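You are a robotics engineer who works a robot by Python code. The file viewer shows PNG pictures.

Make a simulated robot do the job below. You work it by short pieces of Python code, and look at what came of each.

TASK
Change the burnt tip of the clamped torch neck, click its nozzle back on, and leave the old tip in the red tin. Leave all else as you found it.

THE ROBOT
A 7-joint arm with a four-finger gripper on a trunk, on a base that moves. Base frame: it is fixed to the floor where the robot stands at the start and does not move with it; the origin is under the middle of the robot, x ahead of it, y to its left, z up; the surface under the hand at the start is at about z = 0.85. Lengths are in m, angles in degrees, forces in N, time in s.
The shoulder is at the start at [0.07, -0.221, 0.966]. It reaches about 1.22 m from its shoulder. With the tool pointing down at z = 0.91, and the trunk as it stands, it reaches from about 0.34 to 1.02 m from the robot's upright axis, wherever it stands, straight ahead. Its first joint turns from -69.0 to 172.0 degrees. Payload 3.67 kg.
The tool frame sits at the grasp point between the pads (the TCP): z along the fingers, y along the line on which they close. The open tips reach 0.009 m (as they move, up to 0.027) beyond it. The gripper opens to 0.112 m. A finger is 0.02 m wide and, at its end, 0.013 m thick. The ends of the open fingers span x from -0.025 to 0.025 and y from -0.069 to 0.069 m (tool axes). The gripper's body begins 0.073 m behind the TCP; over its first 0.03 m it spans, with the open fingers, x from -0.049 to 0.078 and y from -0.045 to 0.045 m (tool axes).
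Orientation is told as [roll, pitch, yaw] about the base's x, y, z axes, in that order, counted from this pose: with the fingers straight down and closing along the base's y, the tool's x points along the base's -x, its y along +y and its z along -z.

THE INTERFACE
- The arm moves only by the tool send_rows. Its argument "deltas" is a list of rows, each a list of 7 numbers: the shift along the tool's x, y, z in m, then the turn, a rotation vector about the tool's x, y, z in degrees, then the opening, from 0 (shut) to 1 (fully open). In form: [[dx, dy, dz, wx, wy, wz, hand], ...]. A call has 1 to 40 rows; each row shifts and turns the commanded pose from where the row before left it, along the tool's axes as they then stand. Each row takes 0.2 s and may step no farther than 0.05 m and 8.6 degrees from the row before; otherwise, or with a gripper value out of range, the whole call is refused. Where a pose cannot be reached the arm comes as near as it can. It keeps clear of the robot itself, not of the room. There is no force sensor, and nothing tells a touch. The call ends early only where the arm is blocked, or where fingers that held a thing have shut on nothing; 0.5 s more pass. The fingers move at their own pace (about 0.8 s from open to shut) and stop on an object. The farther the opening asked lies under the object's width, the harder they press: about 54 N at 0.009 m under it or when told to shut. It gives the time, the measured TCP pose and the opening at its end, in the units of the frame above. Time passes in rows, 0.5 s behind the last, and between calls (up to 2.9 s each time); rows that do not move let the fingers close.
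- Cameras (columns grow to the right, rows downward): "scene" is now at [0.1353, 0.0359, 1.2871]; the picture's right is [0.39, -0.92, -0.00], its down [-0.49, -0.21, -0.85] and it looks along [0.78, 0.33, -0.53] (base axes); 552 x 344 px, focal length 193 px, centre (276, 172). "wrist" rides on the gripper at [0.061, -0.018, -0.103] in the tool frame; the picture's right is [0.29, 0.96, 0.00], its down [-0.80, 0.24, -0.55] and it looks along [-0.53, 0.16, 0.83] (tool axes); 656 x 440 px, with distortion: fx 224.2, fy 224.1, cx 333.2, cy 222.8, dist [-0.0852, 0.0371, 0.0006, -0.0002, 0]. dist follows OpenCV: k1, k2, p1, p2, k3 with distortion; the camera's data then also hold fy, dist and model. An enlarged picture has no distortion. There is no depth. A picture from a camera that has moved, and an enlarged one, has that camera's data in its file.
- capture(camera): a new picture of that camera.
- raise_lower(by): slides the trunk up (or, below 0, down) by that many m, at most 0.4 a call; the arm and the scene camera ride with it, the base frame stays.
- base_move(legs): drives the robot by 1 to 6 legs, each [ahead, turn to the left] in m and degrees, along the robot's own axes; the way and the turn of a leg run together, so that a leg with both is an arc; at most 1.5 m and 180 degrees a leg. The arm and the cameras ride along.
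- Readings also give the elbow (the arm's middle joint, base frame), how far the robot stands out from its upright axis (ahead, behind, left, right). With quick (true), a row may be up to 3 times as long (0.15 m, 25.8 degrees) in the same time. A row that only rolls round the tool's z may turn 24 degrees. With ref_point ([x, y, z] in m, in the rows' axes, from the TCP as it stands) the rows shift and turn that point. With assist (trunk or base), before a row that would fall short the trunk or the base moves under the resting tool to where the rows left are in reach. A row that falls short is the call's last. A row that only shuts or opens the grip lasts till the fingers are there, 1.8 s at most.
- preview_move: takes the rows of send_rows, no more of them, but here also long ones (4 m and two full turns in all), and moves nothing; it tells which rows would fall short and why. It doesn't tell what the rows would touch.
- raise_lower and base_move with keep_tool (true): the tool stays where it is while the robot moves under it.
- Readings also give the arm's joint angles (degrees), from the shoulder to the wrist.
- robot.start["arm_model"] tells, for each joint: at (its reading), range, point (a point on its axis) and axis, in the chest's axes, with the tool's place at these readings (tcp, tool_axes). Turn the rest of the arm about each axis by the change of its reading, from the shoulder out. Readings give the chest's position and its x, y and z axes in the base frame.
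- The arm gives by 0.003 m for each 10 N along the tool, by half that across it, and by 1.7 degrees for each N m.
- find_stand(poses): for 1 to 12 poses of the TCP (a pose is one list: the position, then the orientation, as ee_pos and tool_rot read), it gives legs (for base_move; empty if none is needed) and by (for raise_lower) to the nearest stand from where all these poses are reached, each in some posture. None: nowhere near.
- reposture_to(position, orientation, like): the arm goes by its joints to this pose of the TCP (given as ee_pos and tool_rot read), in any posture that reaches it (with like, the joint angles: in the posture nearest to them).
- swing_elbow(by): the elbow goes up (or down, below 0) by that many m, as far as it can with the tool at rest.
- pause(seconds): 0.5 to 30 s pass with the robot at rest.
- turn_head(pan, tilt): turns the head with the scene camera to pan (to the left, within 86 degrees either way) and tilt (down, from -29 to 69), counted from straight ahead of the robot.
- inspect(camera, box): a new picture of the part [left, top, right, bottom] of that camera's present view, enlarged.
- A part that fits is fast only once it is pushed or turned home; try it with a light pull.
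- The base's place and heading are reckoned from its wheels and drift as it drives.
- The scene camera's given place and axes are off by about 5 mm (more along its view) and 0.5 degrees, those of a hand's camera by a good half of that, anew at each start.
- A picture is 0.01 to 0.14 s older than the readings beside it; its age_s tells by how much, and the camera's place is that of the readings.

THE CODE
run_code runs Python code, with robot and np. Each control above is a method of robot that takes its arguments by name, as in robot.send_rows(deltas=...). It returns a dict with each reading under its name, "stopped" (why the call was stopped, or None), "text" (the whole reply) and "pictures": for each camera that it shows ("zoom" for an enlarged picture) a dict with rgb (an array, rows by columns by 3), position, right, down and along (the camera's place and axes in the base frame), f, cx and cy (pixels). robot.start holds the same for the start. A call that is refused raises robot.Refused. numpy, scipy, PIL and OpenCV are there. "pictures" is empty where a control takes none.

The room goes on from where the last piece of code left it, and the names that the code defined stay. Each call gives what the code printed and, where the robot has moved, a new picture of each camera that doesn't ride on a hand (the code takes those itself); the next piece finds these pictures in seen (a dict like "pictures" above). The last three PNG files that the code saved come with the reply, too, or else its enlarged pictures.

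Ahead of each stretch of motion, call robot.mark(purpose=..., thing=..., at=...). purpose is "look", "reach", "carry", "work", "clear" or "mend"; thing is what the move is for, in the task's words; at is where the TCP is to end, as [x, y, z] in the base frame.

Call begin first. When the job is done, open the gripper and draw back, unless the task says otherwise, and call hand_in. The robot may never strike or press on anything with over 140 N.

Request:
begin()

```text
The code runs in /workdir/runs/start0.
clock: 0.0
ee_pos: [0.6625, -0.0763, 1.1]
tool_rot: [0.0, -0.1, 0.0]
finger_gap: 0.112
joint angles: [166.8, 0.2, 16.5, 99.0, -4.2, -68.5, 17.6]
elbow: [0.2264, -0.2114, 1.4636]
trunk travel left (down, up): [-0.414, 0.426]
robot x, y, heading: [0.0044, -0.0001, 0.0]
stands out: [0.721, 0.28, 0.3, 0.3]
chest position: [0.0005, -0.0008, 0.9658]
chest axes: [[1.0, 0.0, -0.0001], [0.0, 1.0, 0.0002], [0.0001, -0.0002, 1.0]]
head pan, tilt: [23.0, 32.1]
at 0 s; pictures: scene
```

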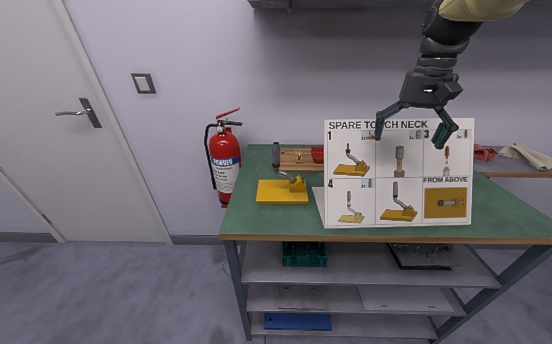

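```python
from PIL import Image
import json
print({k:v for k,v in robot.start.items() if k not in('pictures','text')})
def save(p,name):
    Image.fromarray(np.asarray(p['rgb']).astype(np.uint8)).save(name)
r=robot.inspect(camera='scene',box=[320,115,480,230]); save(r['pictures']['zoom'],'a.png')
print(r['text'])
r=robot.inspect(camera='scene',box=[245,135,335,210]); save(r['pictures']['zoom'],'b.png')
r=robot.capture(camera='wrist'); save(r['pictures']['wrist'],'c.png')
print({k:v for k,v in r['pictures']['wrist'].items() if k!='rgb'})
```

```text
{'stopped': None, 'clock': 0.0, 'ee_pos': [0.6625, -0.0763, 1.1], 'tool_rot': [0.0, -0.1, 0.0], 'finger_gap': 0.112, 'joint angles': [166.8, 0.2, 16.5, 99.0, -4.2, -68.5, 17.6], 'elbow': [0.2264, -0.2114, 1.4636], 'trunk travel left (down, up)': [-0.414, 0.426], 'robot x, y, heading': [0.0044, -0.0001, 0.0], 'stands out': [0.721, 0.28, 0.3, 0.3], 'chest position': [0.0005, -0.0008, 0.9658], 'chest axes': [[1.0, 0.0, -0.0001], [0.0, 1.0, 0.0002], [0.0001, -0.0002, 1.0]], 'head pan, tilt': [23.0, 32.1], 'arm_model': {'at': [166.83, 0.19, 16.54, 98.96, -4.18, -68.49, 17.6], 'range': [[-66.0, 170.0], [-23.0, 147.0], [-147.0, 147.0], [2.0, 144.0], [-164.0, 164.0], [-115.0, 115.0], [-172.0, 172.0]], 'point': [[0.0699, -0.136, 0.0001], [0.0699, -0.2213, 0.0001], [0.1054, -0.2217, 0.152], [0.2224, -0.2125, 0.4985], [0.3722, -0.1677, 0.4762], [0.6616, -0.0758, 0.3565], [0.6616, -0.0758, 0.3015]], 'axis': [[0.0, -1.0, 0.0002], [0.9737, -0.0001, -0.2277], [0.2277, -0.0031, 0.9737], [-0.2765, 0.9586, 0.0677], [0.8868, 0.2817, -0.3665], [0.3028, -0.9531, 0.0002], [0.0002, -0.0001, -1.0]], 'slides': [False, False, False, False, False, False, False], 'tcp': [0.6616, -0.0758, 0.135], 'tool_axes': [[-1.0, -0.0005, -0.0002], [-0.0005, 1.0, -0.0001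], [0.0002, -0.0001, -1.0]]}}
2.99 times; it has an f, cx and cy of its own
{'position': array([ 0.6018, -0.0945,  1.202 ]), 'right': array([-2.885e-01,  9.575e-01, -1.000e-04]), 'down': array([0.7968, 0.2401, 0.5545]), 'along': array([ 0.531 ,  0.1599, -0.8322]), 'f': 224.2, 'cx': 333.2, 'cy': 222.8, 'fy': 224.1, 'dist': array([-0.0852,  0.0371,  0.0006, -0.0002,  0.    ]), 'model': 'radial', 'age_s': 0.037}
at 0 s; pictures: a.png, b.png, c.png
```

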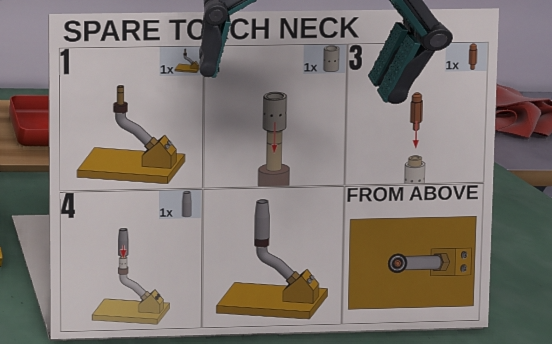

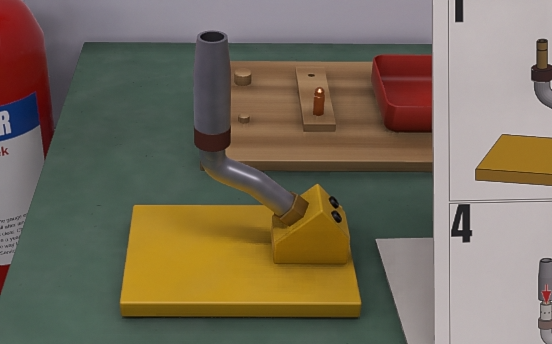

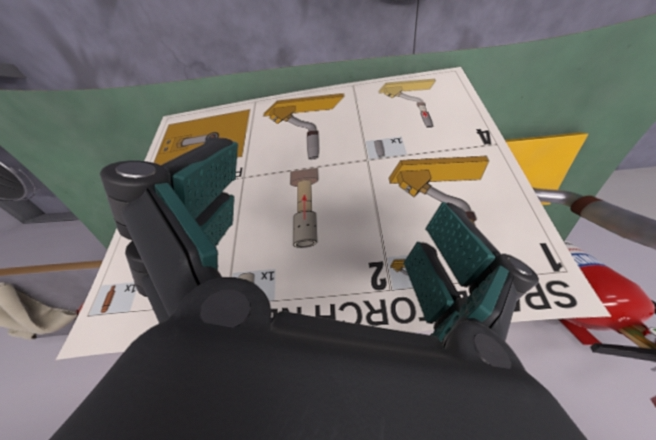

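```python
def zoom(cam,box,name,scale=2):
    r=robot.inspect(camera=cam,box=box); p=r['pictures']['zoom']
    im=Image.fromarray(np.asarray(p['rgb']).astype(np.uint8))
    im=im.resize((im.width*scale,im.height*scale),Image.LANCZOS); im.save(name)
    return p
z1=zoom('scene',[374,125,474,187],'a.png')
z2=zoom('scene',[268,137,332,177],'b.png')
z3=zoom('scene',[322,125,422,187],'c.png')
print({k:v for k,v in z2.items() if k!='rgb'}, z2['rgb'].shape)
```

```text
{'position': array([0.1353, 0.0359, 1.2871]), 'right': array([ 3.908e-01, -9.205e-01, -3.000e-04]), 'down': array([-0.489 , -0.2074, -0.8473]), 'along': array([ 0.7799,  0.3313, -0.5311]), 'f': 1658.8, 'cx': 69.6, 'cy': 301.0, 'age_s': 0.035} (344, 552, 3)
at 0 s; pictures: a.png, b.png, c.png
```

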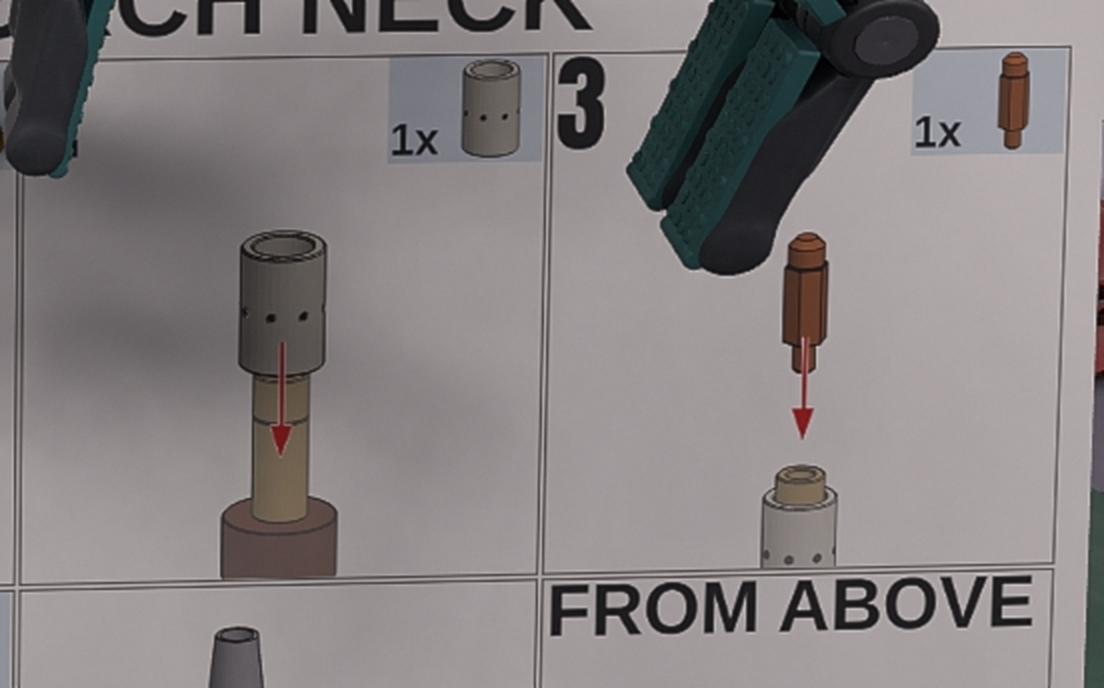

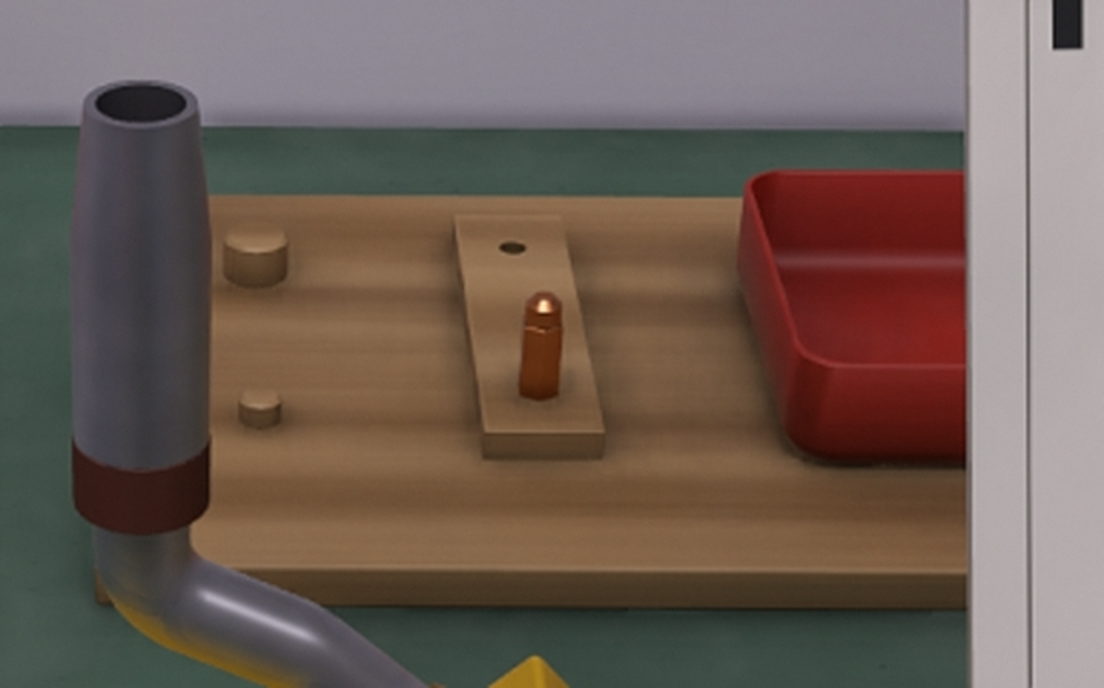

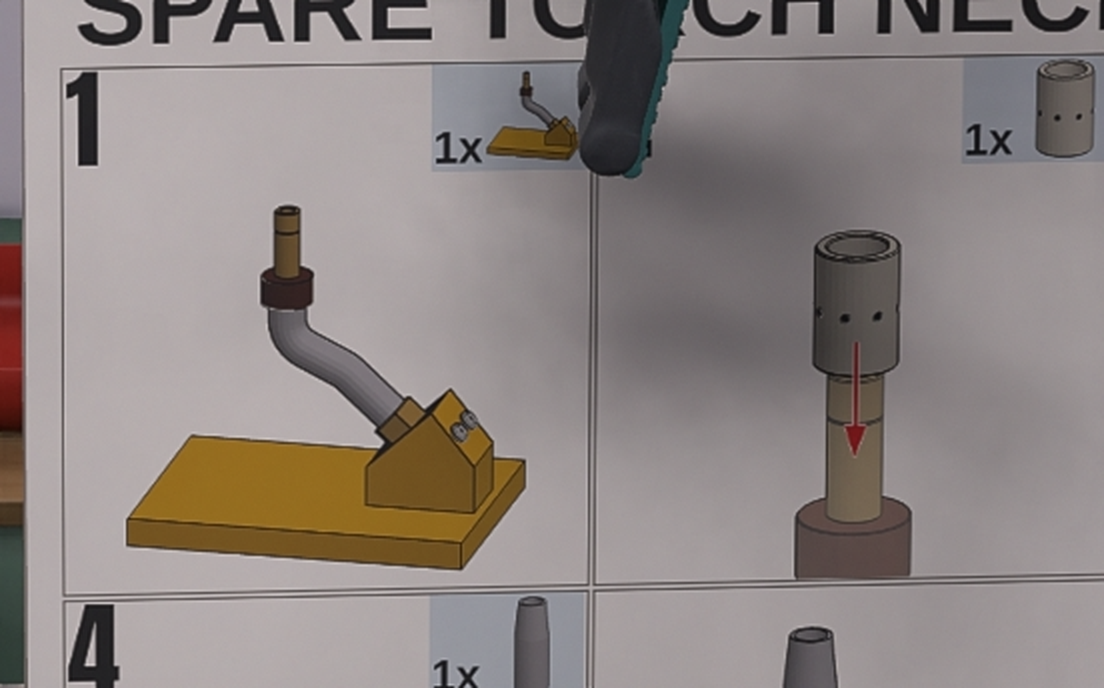

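```python
def ray(p,u,v):
    if 'dist' in p and p.get('dist') is not None:
        import cv2
        K=np.array([[p['f'],0,p['cx']],[0,p.get('fy',p['f']),p['cy']],[0,0,1.]])
        x,y=cv2.undistortPointsIter(np.array([[[u,v]]],float),K,np.array(p['dist'],float),None,None,(3,100,1e-9))[0,0]
    else:
        x=(u-p['cx'])/p['f']; y=(v-p['cy'])/p['f']
    d=np.array(p['along'])+x*np.array(p['right'])+y*np.array(p['down'])
    return np.array(p['position']),d/np.linalg.norm(d)
def atz(p,u,v,z):
    o,d=ray(p,u,v); return o+d*(z-o[2])/d[2]
def proj(p,X):
    d=np.array(X)-np.array(p['position'])
    x=d@p['right']/(d@p['along']); y=d@p['down']/(d@p['along'])
    if 'dist' in p and p.get('dist') is not None:
        k1,k2,p1,p2,k3=p['dist']; r2=x*x+y*y
        s=1+k1*r2+k2*r2*r2
        x,y=x*s+2*p1*x*y+p2*(r2+2*x*x), y*s+p1*(r2+2*y*y)+2*p2*x*y
    return np.array([p['cx']+p['f']*x,p['cy']+p.get('fy',p['f'])*y])
np.set_printoptions(precision=4,suppress=True)
z1=zoom('scene',[322,172,422,234],'a.png')
z4=zoom('scene',[400,172,490,228],'b.png')
z5=zoom('scene',[228,138,340,208],'c.png')
print({k:v for k,v in z5.items() if k!='rgb'})
s0=robot.start['pictures']['scene']
for n,(u,v) in dict(tFL=(219,235),tBL=(248,144),tFR=(551,239),cardBL=(325,229),cardBR=(471,225)).items(): print(n,atz(s0,u,v,0.85))
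```

```text
{'position': array([0.1353, 0.0359, 1.2871]), 'right': array([ 0.3908, -0.9205, -0.0003]), 'down': array([-0.489 , -0.2074, -0.8473]), 'along': array([ 0.7799,  0.3313, -0.5311]), 'f': 947.9, 'cx': 236.7, 'cy': 167.1, 'age_s': 0.035}
tFL [0.4084 0.3257 0.85  ]
tBL [0.986  0.5661 0.85  ]
tFR [ 0.7531 -0.5214  0.85  ]
cardBL [0.5462 0.0561 0.85  ]
cardBR [ 0.7305 -0.3394  0.85  ]
at 0 s; pictures: a.png, b.png, c.png
```

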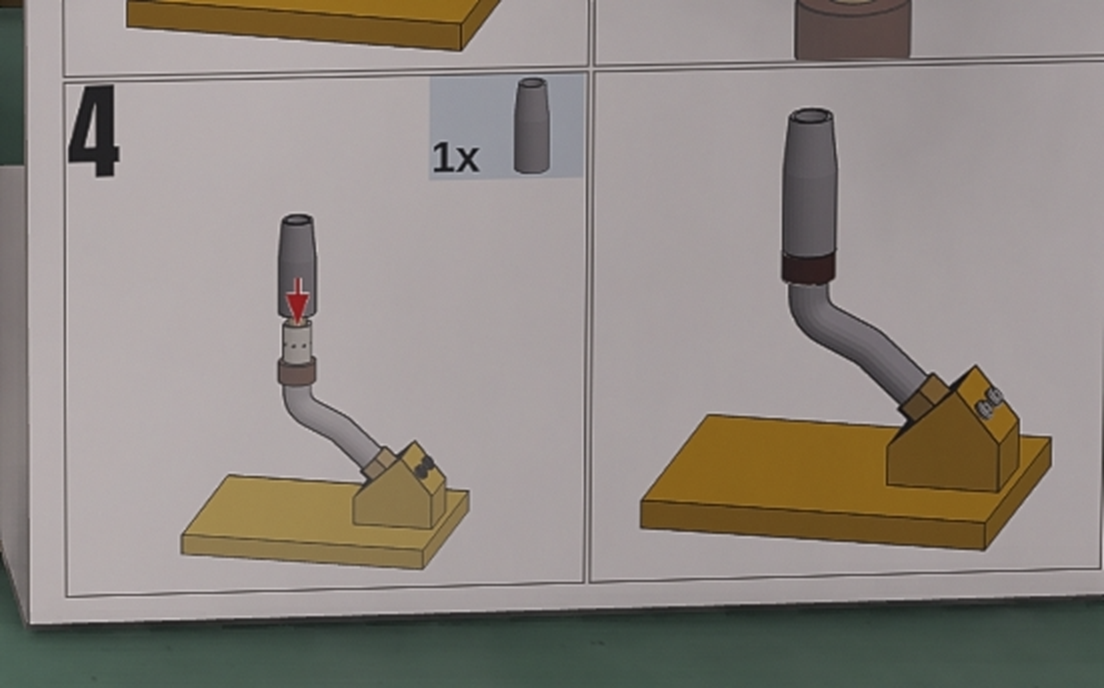

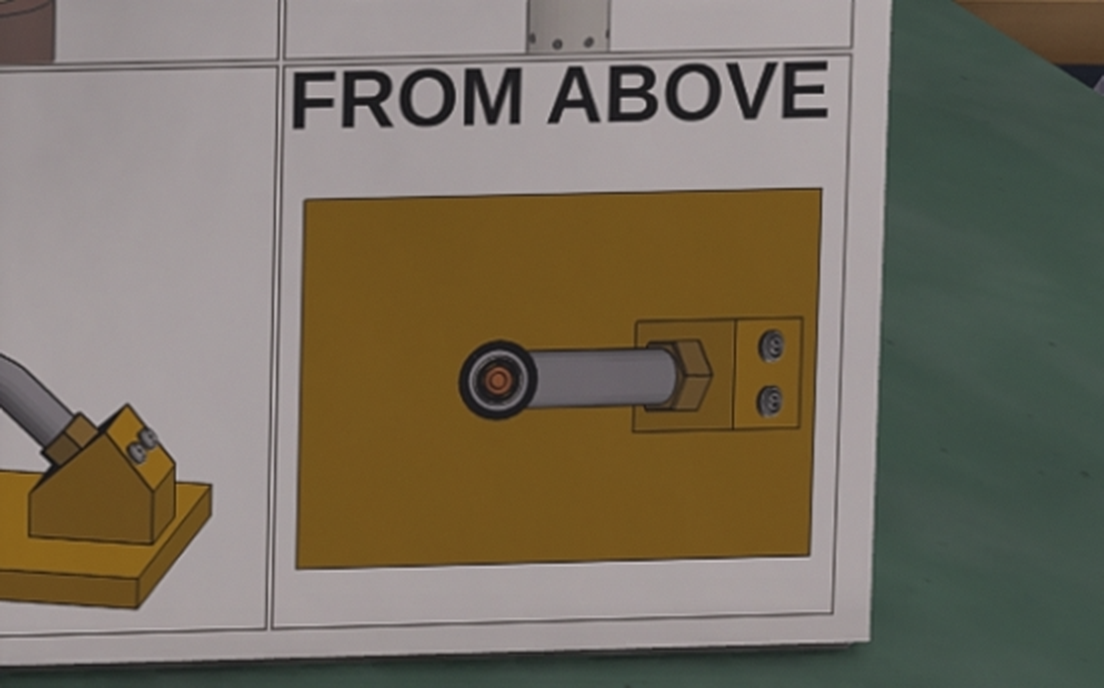

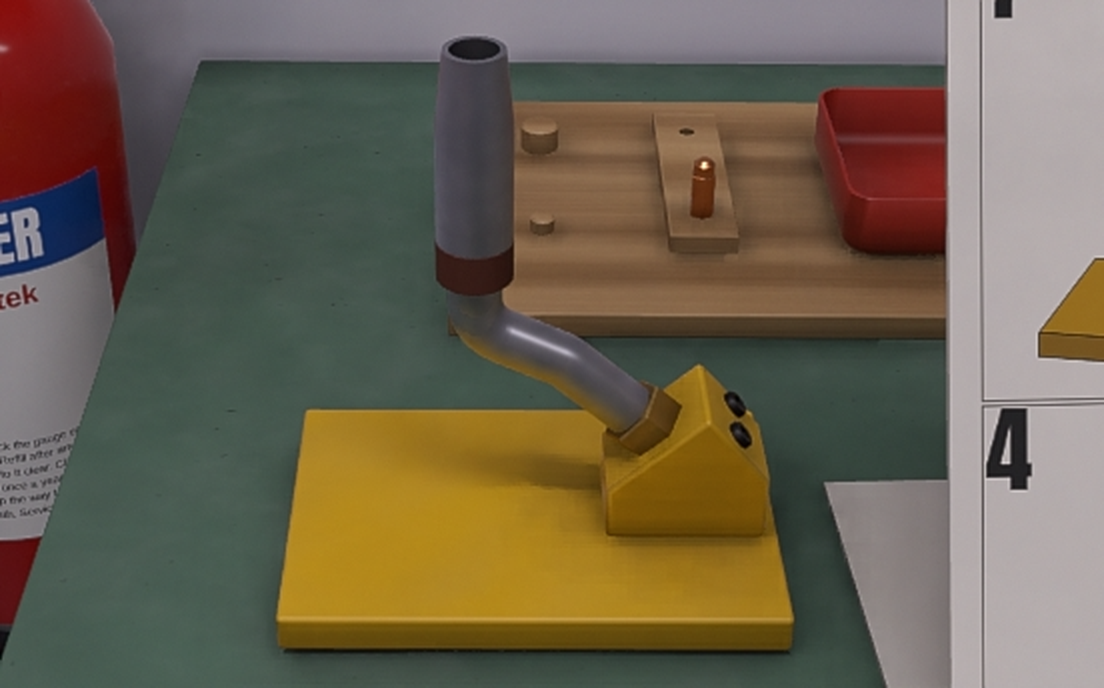

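```python
def A(p,u,v,z): return atz(p,u/2,v/2,z)
for n,(u,v,z) in dict(plFLb=(278,649,.85),plFRb=(793,649,.85),plFLt=(278,621,.862),plFRt=(793,621,.862),plBLt=(306,410,.862),
  trayFLb=(450,336,.85),trayFLt=(450,316,.862),trayB=(520,101,.862),pegBig=(540,147,.862),pegS=(542,230,.862),tipbase=(702,213,.87),hole=(687,131,.87),tinFL=(850,252,.862),tinBL=(822,90,.89),cardfoot=(825,482,.85)).items(): print(n,A(z5,u,v,z))
# vertical plane through plate centre line
FL=A(z5,278,621,.862);FR=A(z5,793,621,.862);BL=A(z5,306,410,.862)
print(np.linalg.norm(FL-FR),np.linalg.norm(FL-BL))
n=(BL-FL)/np.linalg.norm(BL-FL); c=(FL+BL)/2
print(n,np.degrees(np.arctan2(n[1],n[0])))
for nm,(u,v) in dict(top=(474,48),collar_top=(474,243),collar_bot=(474,280),L=(435,160),R=(513,160)).items():
    o,d=ray(z5,u/2,v/2); print(nm,o+d*((c-o)@n)/(d@n))
print(robot.start['text'])
```

```text
plFLb [0.5637 0.2908 0.85  ]
plFRb [0.6327 0.1281 0.85  ]
plFLt [0.5645 0.2905 0.862 ]
plFRt [0.6329 0.1292 0.862 ]
plBLt [0.6815 0.3401 0.862 ]
trayFLb [0.7719 0.3173 0.85  ]
trayFLt [0.7692 0.3161 0.862 ]
trayB [0.9814 0.3687 0.862 ]
pegBig [0.9352 0.3394 0.862 ]
pegS [0.8555 0.3073 0.862 ]
tipbase [0.8859 0.2401 0.87  ]
hole [0.9654 0.2725 0.87  ]
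tinFL [0.8908 0.1713 0.862 ]
tinBL [0.996  0.2135 0.89  ]
cardfoot [0.7313 0.1416 0.85  ]
0.17515885188460506 0.12703587538215957
[0.9205 0.3907 0.    ] 22.99759452791023
top [0.649  0.2539 1.0445]
collar_top [0.649  0.2539 0.9736]
collar_bot [0.649  0.2539 0.9591]
L [0.644  0.2657 1.0048]
R [0.6541 0.2421 1.0048]
clock: 0.0
ee_pos: [0.6625, -0.0763, 1.1]
tool_rot: [0.0, -0.1, 0.0]
finger_gap: 0.112
joint angles: [166.8, 0.2, 16.5, 99.0, -4.2, -68.5, 17.6]
elbow: [0.2264, -0.2114, 1.4636]
trunk travel left (down, up): [-0.414, 0.426]
robot x, y, heading: [0.0044, -0.0001, 0.0]
stands out: [0.721, 0.28, 0.3, 0.3]
chest position: [0.0005, -0.0008, 0.9658]
chest axes: [[1.0, 0.0, -0.0001], [0.0, 1.0, 0.0002], [0.0001, -0.0002, 1.0]]
head pan, tilt: [23.0, 32.1]
at 0 s; pictures: none, as the robot has not moved
```

```python
def tri(obs):
    M=np.zeros((3,3));b=np.zeros(3)
    rs=[ray(p,u,v) for p,u,v in obs]
    for o,d in rs:
        P=np.eye(3)-np.outer(d,d);M+=P;b+=P@o
    X=np.linalg.solve(M,b)
    return X,[float(np.linalg.norm(np.cross(X-o,d))) for o,d in rs]
w0=robot.capture(camera='wrist')['pictures']['wrist']
print('TL',tri([(s0,324.5,120),(w0,604,317)]))
print('TR',tri([(s0,474,118),(w0,57,358)]))
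print('BL',tri([(s0,325,229),(w0,461,67)]))
print('BR',tri([(s0,471,225),(w0,164,116)]))
print('plate FL',tri([(z5,139,310.5),(w0,587,133)]))
im=Image.fromarray(w0['rgb']).resize((1312,880),Image.LANCZOS); im.save('a.png')
zz=zoom('scene',[350,0,530,160],'b.png')
```

```text
TL (array([0.6774, 0.1184, 1.1204]), [0.004225994037416286, 0.004225994037416539])
TR (array([ 0.8563, -0.2638,  1.119 ]), [0.008255156432318797, 0.008255156432318578])
BL (array([0.5392, 0.0578, 0.859 ]), [0.0022647754830985864, 0.002264775483098634])
BR (array([ 0.7126, -0.3223,  0.8609]), [0.006076713728009672, 0.00607671372800962])
plate FL (array([0.5568, 0.2846, 0.8669]), [0.002779769769467804, 0.002779769769467809])
at 0 s; pictures: a.png, b.png
```

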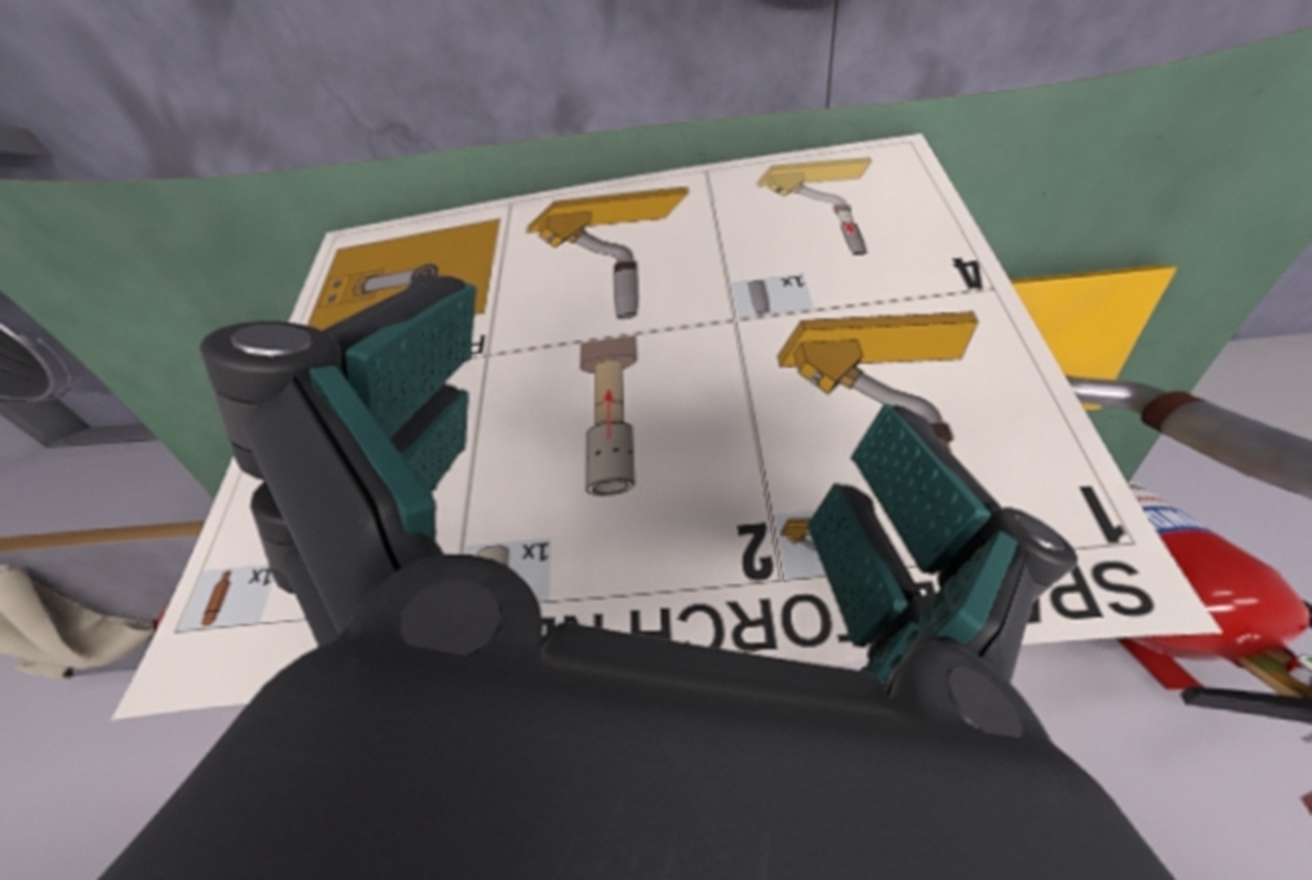

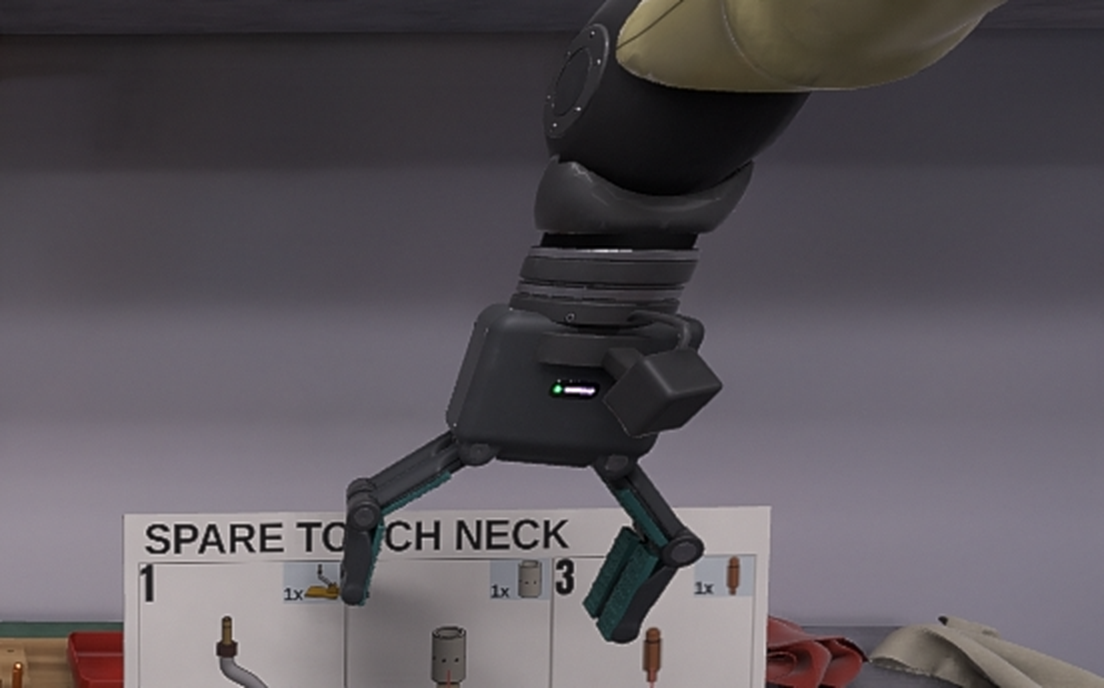

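```python
zz=zoom('scene',[220,0,460,150],'a.png')
zz2=zoom('scene',[170,200,400,344],'b.png')
print(robot.find_stand(poses=[[0.649,0.254,1.02,0,0,23],[0.935,0.339,0.91,0,0,23],[0.886,0.24,0.89,0,0,23],[0.95,0.16,0.9,0,0,23]])['text'])
ea=np.array([0.9205,0.3907,0]); el=np.array([-0.3907,0.9205,0])
for v in (0,8):
    o,d=ray(s0,300,v); print(o+d*(1.15-o@ea)/(d@ea))
print(atz(s0,200,244,0)@ea, atz(s0,250,340,0)@ea,atz(s0,250,340,0)@el)
```

```text
legs: [[0.0, 45.0], [0.2121, 0.0], [0.0, -30.0]]
by: 0.0
[1.1035 0.3435 1.4589]
[1.1042 0.342  1.4344]
1.1245842335951093 0.5287926033184075 0.11727620462622088
at 0 s; pictures: scene, a.png, b.png
```

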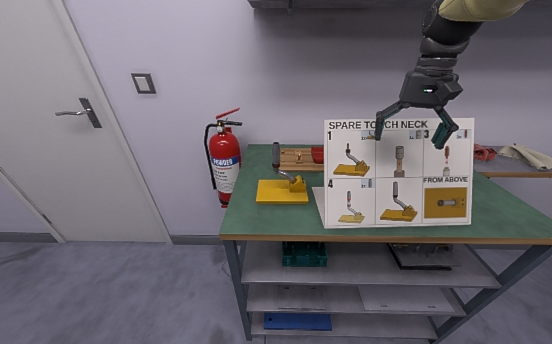

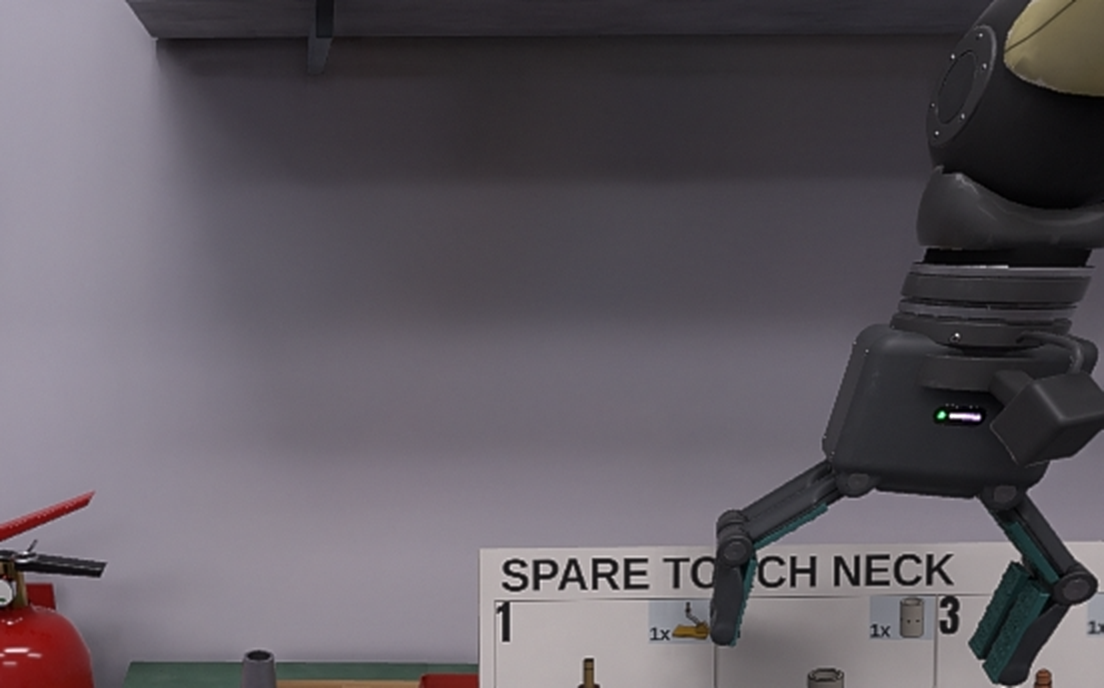

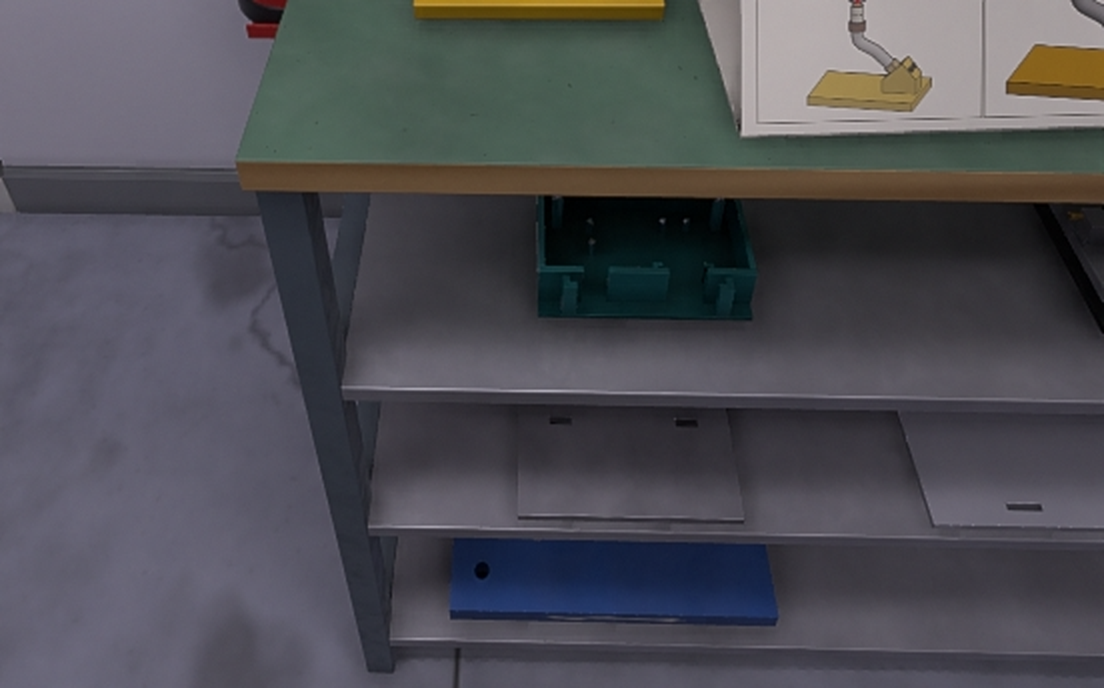

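```python
from scipy.spatial.transform import Rotation as Rot
from scipy.optimize import least_squares
AM=robot.start['arm_model']
R0=np.diag([-1.,1,-1])
def Rtool(rpy): return Rot.from_euler('xyz',rpy,degrees=True).as_matrix()@R0
def fk(q):
    R=np.eye(3);t=np.zeros(3);pts=[]
    for i in range(7):
        p=np.array(AM['point'][i]);ax=np.array(AM['axis'][i]);ax=ax/np.linalg.norm(ax)
        pts.append(R@p+t)
        Ri=Rot.from_rotvec(ax*np.radians(q[i]-AM['at'][i])).as_matrix()
        t=t+R@(p-Ri@p);R=R@Ri
    return R@np.array(AM['tcp'])+t,R@np.array(AM['tool_axes']).T,np.array(pts)
lo=np.array(AM['range'])[:,0];hi=np.array(AM['range'])[:,1]
def ik(P,R,stand,q0):
    x,y,h,z=stand;Rc=Rot.from_euler('z',h,degrees=True).as_matrix();c=np.array([x,y,z])
    def f(q):
        p,Rr,_=fk(q)
        return np.r_[(Rc@p+c-P)*100,Rot.from_matrix(R.T@Rc@Rr).as_rotvec()*30,(q-q0)*0.002]
    s=least_squares(f,np.clip(q0,lo+.01,hi-.01),bounds=(lo,hi))
    return s.x,fk(s.x)[2]@Rc.T+c,np.linalg.norm(s.fun[:6])
TL=np.array([0.68,0.12,1.125]);TR=np.array([0.856,-0.264,1.125])
def segd(a,b,c,d):
    s=np.linspace(0,1,60)[:,None]
    return np.min(np.linalg.norm((a+s*(b-a))[:,None]-(c+s*(d-c))[None],axis=2))
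T=dict(above=[0.649,0.254,1.12],neck=[0.649,0.254,1.02],peg=[0.935,0.339,0.91],tip=[0.886,0.24,0.90],tin=[0.94,0.16,0.91])
for stand in [(0.08,0.2,45,1.066),(0.08,0.15,60,1.066),(0.05,0.25,30,1.066),(0.1,0.1,60,1.066)]:
    print(stand,'a,l',np.r_[stand[:2],0]@ea,np.r_[stand[:2],0]@el)
    q=np.array(AM['at'])
    for k,P in T.items():
        q,pts,e=ik(np.array(P),Rtool([0,0,23]),stand,q)
        print('  ',k,q.round(0),'elbow',pts[3].round(2),'err %.3f'%e,'card %.3f'%min(segd(pts[4],pts[5],TL,TR),segd(pts[5],np.array(P),TL,TR)))
```

```text
(0.08, 0.2, 45, 1.066) a,l 0.15178 0.152844
   above [ 170.   73.   41.  131.  -57. -101.   74.] elbow [ 0.67 -0.21  1.23] err 0.001 card 0.138
   neck [165.  79.  36. 137. -67. -96.  75.] elbow [ 0.69 -0.22  1.18] err 0.000 card 0.100
   peg [137.  63.  36. 100. -73. -77.  47.] elbow [ 0.74 -0.09  1.23] err 0.001 card 0.130
   tip [145.  80.  35. 112. -82. -87.  49.] elbow [ 0.71 -0.21  1.14] err 0.000 card 0.022
   tin [149.  89.  38. 106. -87. -96.  39.] elbow [ 0.68 -0.24  1.08] err 0.000 card 0.026
(0.08, 0.15, 60, 1.066) a,l 0.132245 0.106819
   above [170. -22. -52. 133.  25. -61. -28.] elbow [0.21 0.28 1.55] err 0.001 card 0.138
   neck [165. -16. -48. 140.  30. -46. -31.] elbow [0.28 0.29 1.55] err 0.000 card 0.138
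   peg [140.   8. -46. 104.  33. -46. -28.] elbow [0.57 0.35 1.44] err 0.000 card 0.293
   tip [146.  11. -50. 115.  31. -39. -36.] elbow [0.56 0.3  1.47] err 0.000 card 0.211
   tin [148.  17. -57. 109.  27. -42. -41.] elbow [0.61 0.25 1.47] err 0.000 card 0.214
(0.05, 0.25, 30, 1.066) a,l 0.1437 0.21059
   above [170.  50.  29. 124. -49. -80.  52.] elbow [ 0.49 -0.2   1.4 ] err 0.002 card 0.138
   neck [164.  52.  25. 130. -58. -71.  55.] elbow [ 0.53 -0.19  1.38] err 0.000 card 0.138
   peg [131.  40.  32.  90. -56. -65.  34.] elbow [ 0.67 -0.02  1.32] err 0.001 card 0.161
   tip [141.  50.  25. 103. -62. -64.  35.] elbow [ 0.63 -0.12  1.31] err 0.000 card 0.116
   tin [142.  55.  22.  96. -63. -69.  26.] elbow [ 0.62 -0.16  1.29] err 0.000 card 0.106
(0.1, 0.1, 60, 1.066) a,l 0.13112000000000001 0.052980000000000006
   above [170. -23. -46. 132.  27. -62. -23.] elbow [0.23 0.23 1.54] err 1.051 card 0.137
   neck [166. -19. -41. 139.  33. -48. -26.] elbow [0.27 0.25 1.54] err 0.000 card 0.138
   peg [139.   5. -43. 104.  33. -47. -24.] elbow [0.56 0.33 1.44] err 0.000 card 0.286
   tip [146.   7. -46. 116.  32. -39. -32.] elbow [0.56 0.27 1.47] err 0.000 card 0.207
   tin [147.  14. -53. 111.  28. -41. -37.] elbow [0.6  0.22 1.47] err 0.000 card 0.212
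at 0 s; pictures: none, as the robot has not moved
```

```python
def brief(r):
    print({k:r.get(k) for k in ('stopped','clock','ee_pos','tool_rot','finger_gap','joint angles','elbow','chest position','robot x, y, heading')})
robot.mark(purpose='reach',thing='nozzle',at=[0.65,0.26,1.2])
r=robot.raise_lower(by=0.10); brief(r)
r=robot.base_move(legs=[[0.04,30]]); brief(r)
r=robot.turn_head(pan=-11,tilt=35); brief(r)
last=r
w1=robot.capture(camera='wrist')['pictures']['wrist']
Image.fromarray(w1['rgb']).resize((1312,880),Image.LANCZOS).save('a.png')
```

```text
{'stopped': None, 'clock': 1.8, 'ee_pos': [0.6614, -0.0757, 1.2], 'tool_rot': [0.0, 0.0, 0.0], 'finger_gap': 0.112, 'joint angles': [166.8, 0.1, 16.5, 98.9, -4.1, -68.6, 17.6], 'elbow': [0.2221, -0.2128, 1.5613], 'chest position': [0.0, -0.0004, 1.0661], 'robot x, y, heading': [0.0044, -0.0001, 0.0]}
{'stopped': None, 'clock': 3.9, 'ee_pos': [0.6497, 0.2768, 1.1994], 'tool_rot': [0.0, 0.0, 30.2], 'finger_gap': 0.112, 'joint angles': [166.8, 0.1, 16.5, 98.9, -4.1, -68.5, 17.5], 'elbow': [0.3365, -0.0633, 1.5654], 'chest position': [0.0386, 0.0097, 1.0652], 'robot x, y, heading': [0.0406, 0.0075, 30.1]}
{'stopped': None, 'clock': 5.3, 'ee_pos': [0.6495, 0.2758, 1.2006], 'tool_rot': [0.0, 0.0, 30.1], 'finger_gap': 0.112, 'joint angles': [166.8, 0.2, 16.5, 98.9, -4.1, -68.5, 17.5], 'elbow': [0.3365, -0.0633, 1.5654], 'chest position': [0.0383, 0.0092, 1.0652], 'robot x, y, heading': [0.0405, 0.0074, 30.1]}
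at 5 s; pictures: scene, a.png
```

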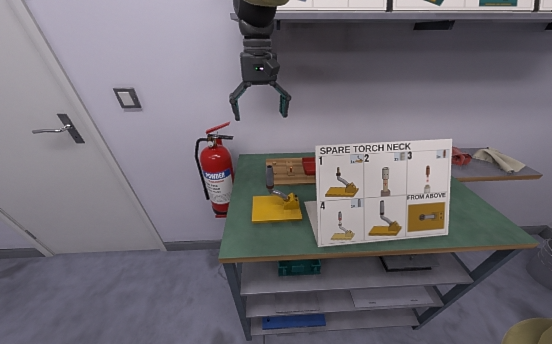

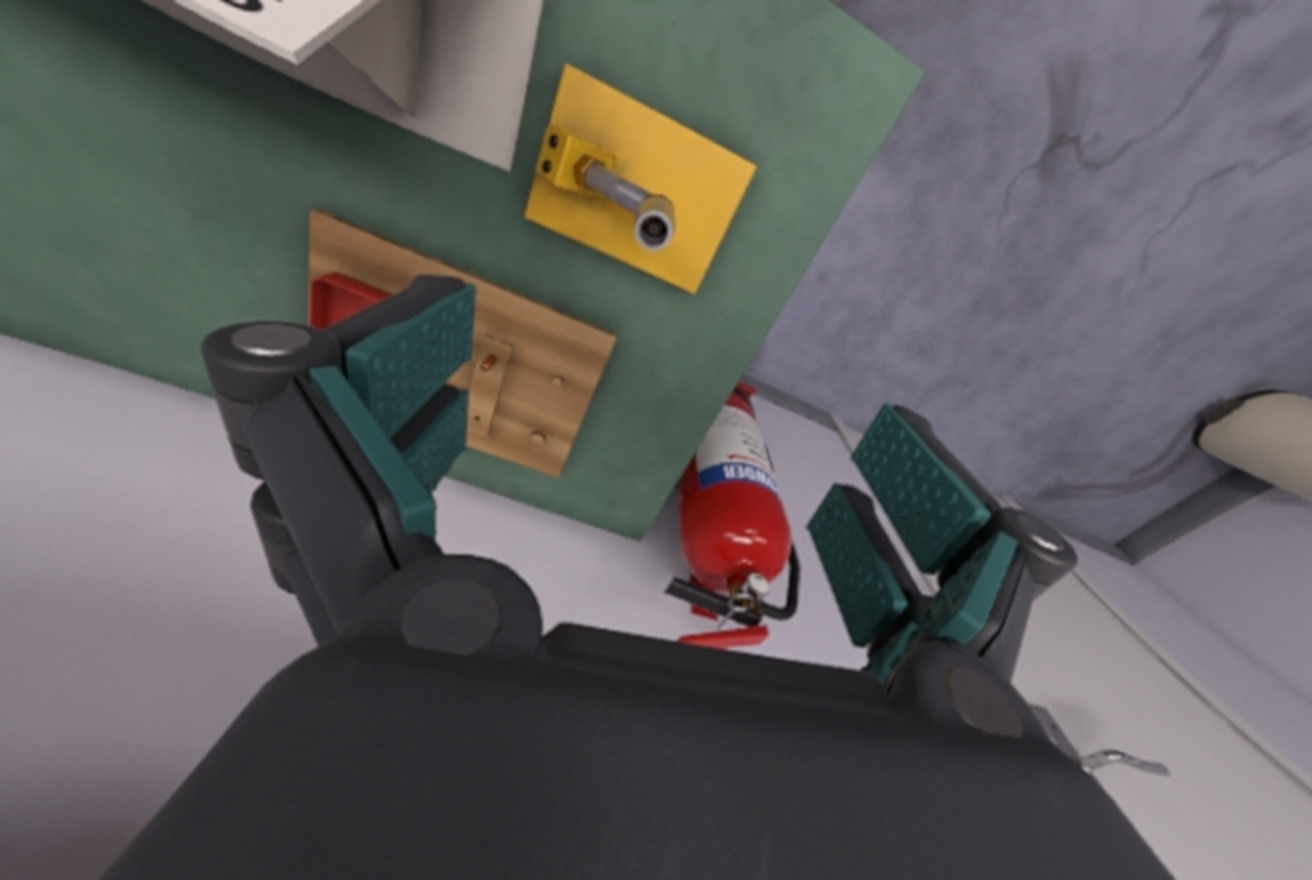

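```python
PICS={}
def zc(cam,u,v,w,name,key=None,scale=2):
    W,H=(552,344) if cam=='scene' else (656,440)
    h=w*H/W
    l=int(round(min(max(u-w/2,0),W-w)));t=int(round(min(max(v-h/2,0),H-h)))
    p=zoom(cam,[l,t,l+int(w),min(H,t+int(round(h)))],name,scale)
    if key: PICS[key]=p
    return p
s1=seen['scene']
p=zc('wrist',320,90,190,'a.png','w1n'); print({k:v for k,v in p.items() if k!='rgb'},p['rgb'].shape)
p=zc('wrist',255,200,130,'b.png','w1t'); print({k:v for k,v in p.items() if k!='rgb'})
p=zc('scene',283,189,112,'c.png','s1'); print({k:v for k,v in p.items() if k!='rgb'})
print({k:v for k,v in w1.items() if k!='rgb'})
```

```text
{'position': array([0.6069, 0.2295, 1.3023]), 'right': array([-0.7298,  0.6836,  0.0004]), 'down': array([0.5692, 0.6074, 0.5542]), 'along': array([ 0.3786,  0.4046, -0.8324]), 'f': 726.4, 'cx': 372.9, 'cy': 671.9, 'age_s': 0.043} (444, 656, 3)
{'position': array([0.6069, 0.2295, 1.3023]), 'right': array([-0.7298,  0.6836,  0.0004]), 'down': array([0.5692, 0.6074, 0.5542]), 'along': array([ 0.3786,  0.4046, -0.8324]), 'f': 1088.2, 'cx': 720.0, 'cy': 339.8, 'age_s': 0.043}
{'position': array([0.1674, 0.0648, 1.382 ]), 'right': array([ 0.3274, -0.9449, -0.0002]), 'down': array([-0.5433, -0.1881, -0.8182]), 'along': array([ 0.7731,  0.268 , -0.5749]), 'f': 947.9, 'cx': 241.6, 'cy': 88.5, 'age_s': 0.041}
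{'position': array([0.6069, 0.2295, 1.3023]), 'right': array([-0.7298,  0.6836,  0.0004]), 'down': array([0.5692, 0.6074, 0.5542]), 'along': array([ 0.3786,  0.4046, -0.8324]), 'f': 224.2, 'cx': 333.2, 'cy': 222.8, 'fy': 224.1, 'dist': array([-0.0852,  0.0371,  0.0006, -0.0002,  0.    ]), 'model': 'radial', 'age_s': 0.043}
at 5 s; pictures: a.png, b.png, c.png
```

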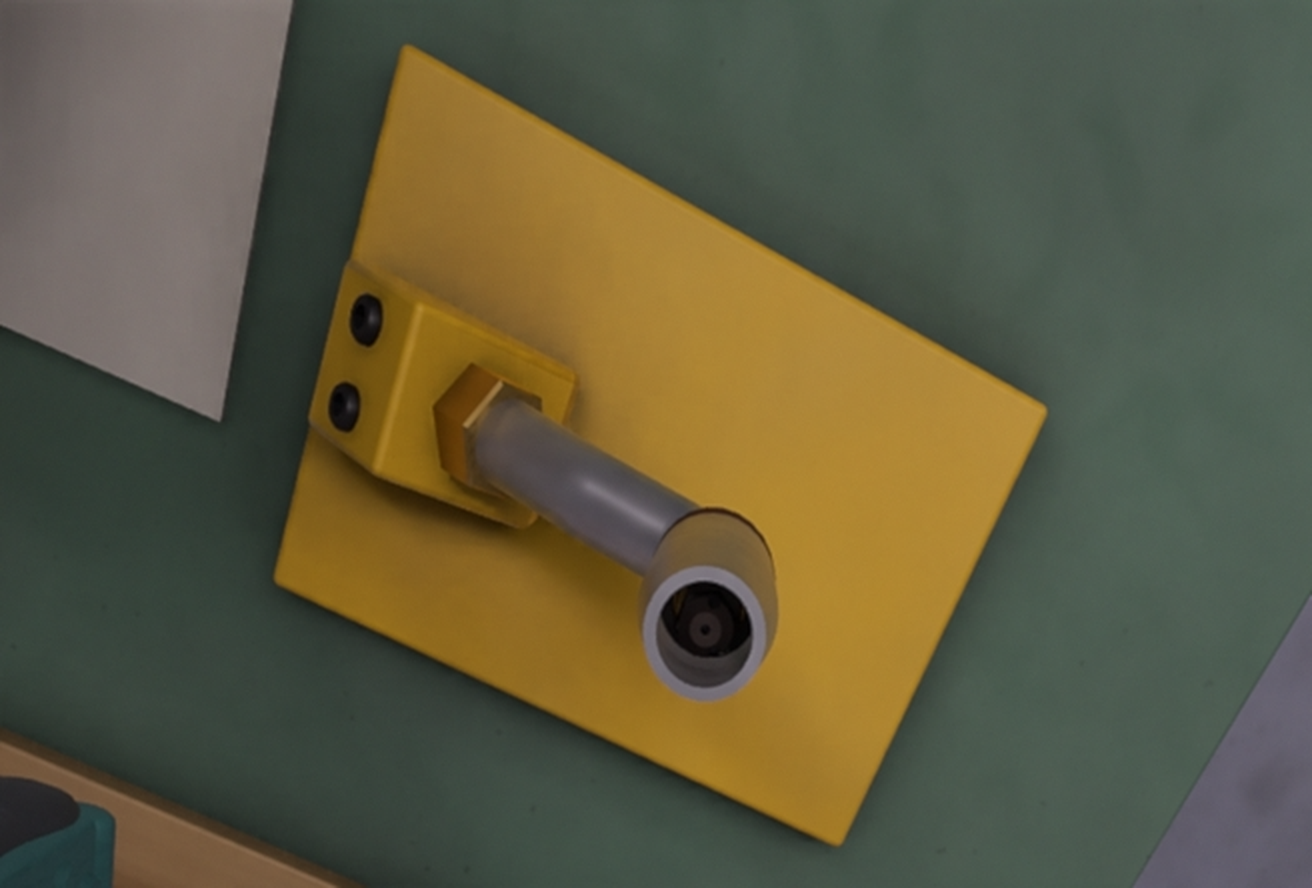

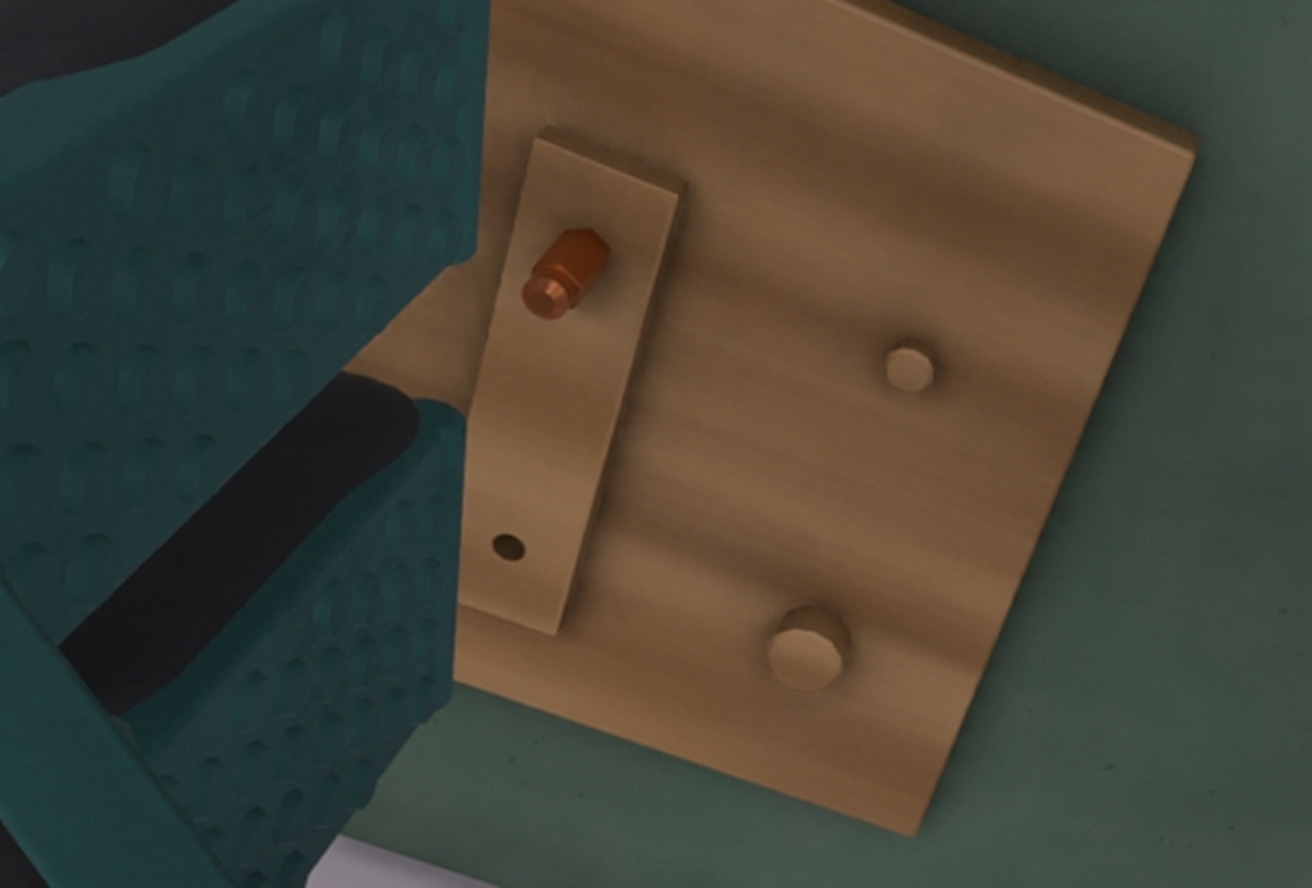

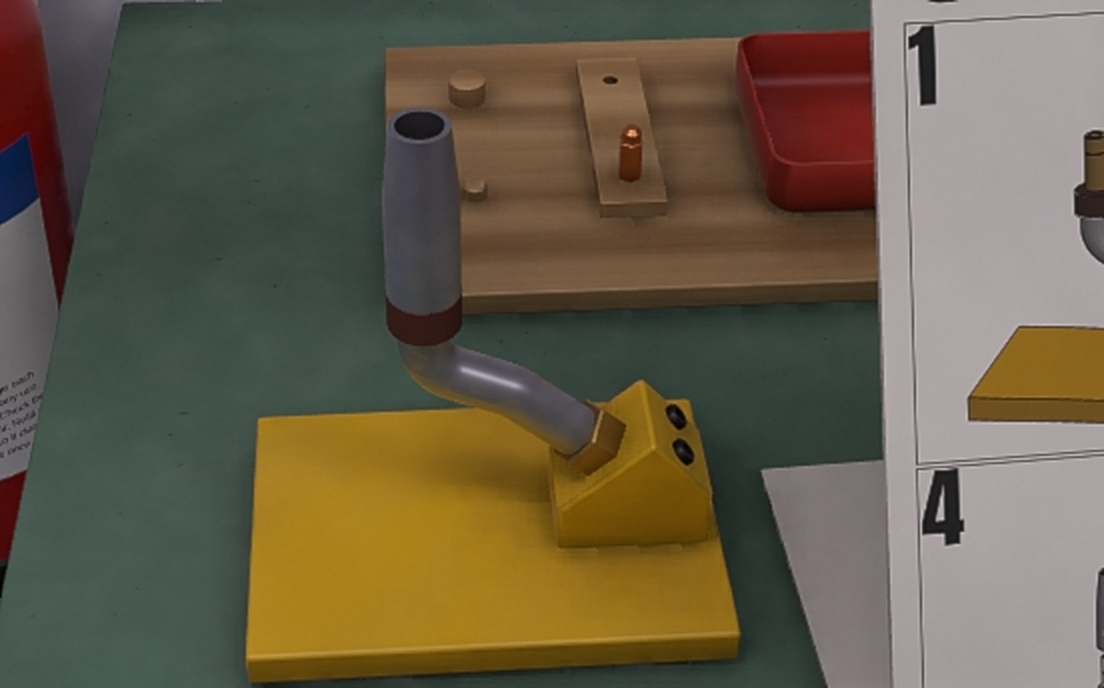

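```python
OBS=[]
def add(key,**kw):
    for n,(u,v) in kw.items(): OBS.append((key,n,u/2,v/2))
add('w1n',noz=(704,634),plFR=(405,43),plFL=(1049,408),plBL=(840,848),plBR=(273,582),foot=(221,421))
add('w1t',ntip=(544,302),hole=(508.5,547),pegB=(805,657),pegS=(909,371),blkFR=(536,138),blkFL=(679,194),blkBL=(556,634),trayFL=(1195,155),trayBL=(916,836))
add('s1',noz=(419,125),plFR=(741,632),plFL=(246,659),plBL=(258,417),plBR=(692,400),foot=(762,470),ntip=(631.5,127),hole=(611,80),pegB=(467,80),pegS=(475,185),blkFR=(667,201),blkFL=(601,204),blkBL=(577,60),trayBL=(386,48))
for n in dict.fromkeys(o[1] for o in OBS):
    ob=[(PICS[k],u,v) for k,m,u,v in OBS if m==n]
    if len(ob)>1:
        X,e=tri(ob);print(n,X,np.round(np.array(e)*1000,2))
```

```text
noz [0.635  0.2491 1.0494] [0.63 0.63]
plFR [0.6209 0.1297 0.8713] [2.74 2.74]
plFL [0.5559 0.2862 0.87  ] [0.05 0.05]
plBL [0.6641 0.3306 0.8756] [0.2 0.2]
plBR [0.7292 0.1747 0.8744] [3.06 3.06]
foot [0.7127 0.1417 0.8614] [3.09 3.09]
ntip [0.8492 0.2344 0.9168] [2.73 2.73]
hole [0.9163 0.2622 0.8957] [2.76 2.76]
pegB [0.888  0.3239 0.9005] [1.03 1.03]
pegS [0.8235 0.2973 0.8885] [1.13 1.13]
blkFR [0.8388 0.2139 0.8882] [2.8 2.8]
blkFL [0.8272 0.2405 0.8885] [2.18 2.18]
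blkBL [0.9261 0.282  0.8975] [2.48 2.48]
trayBL [0.9144 0.3754 0.893 ] [0.56 0.56]
at 5 s; pictures: none, as the robot has not moved
```

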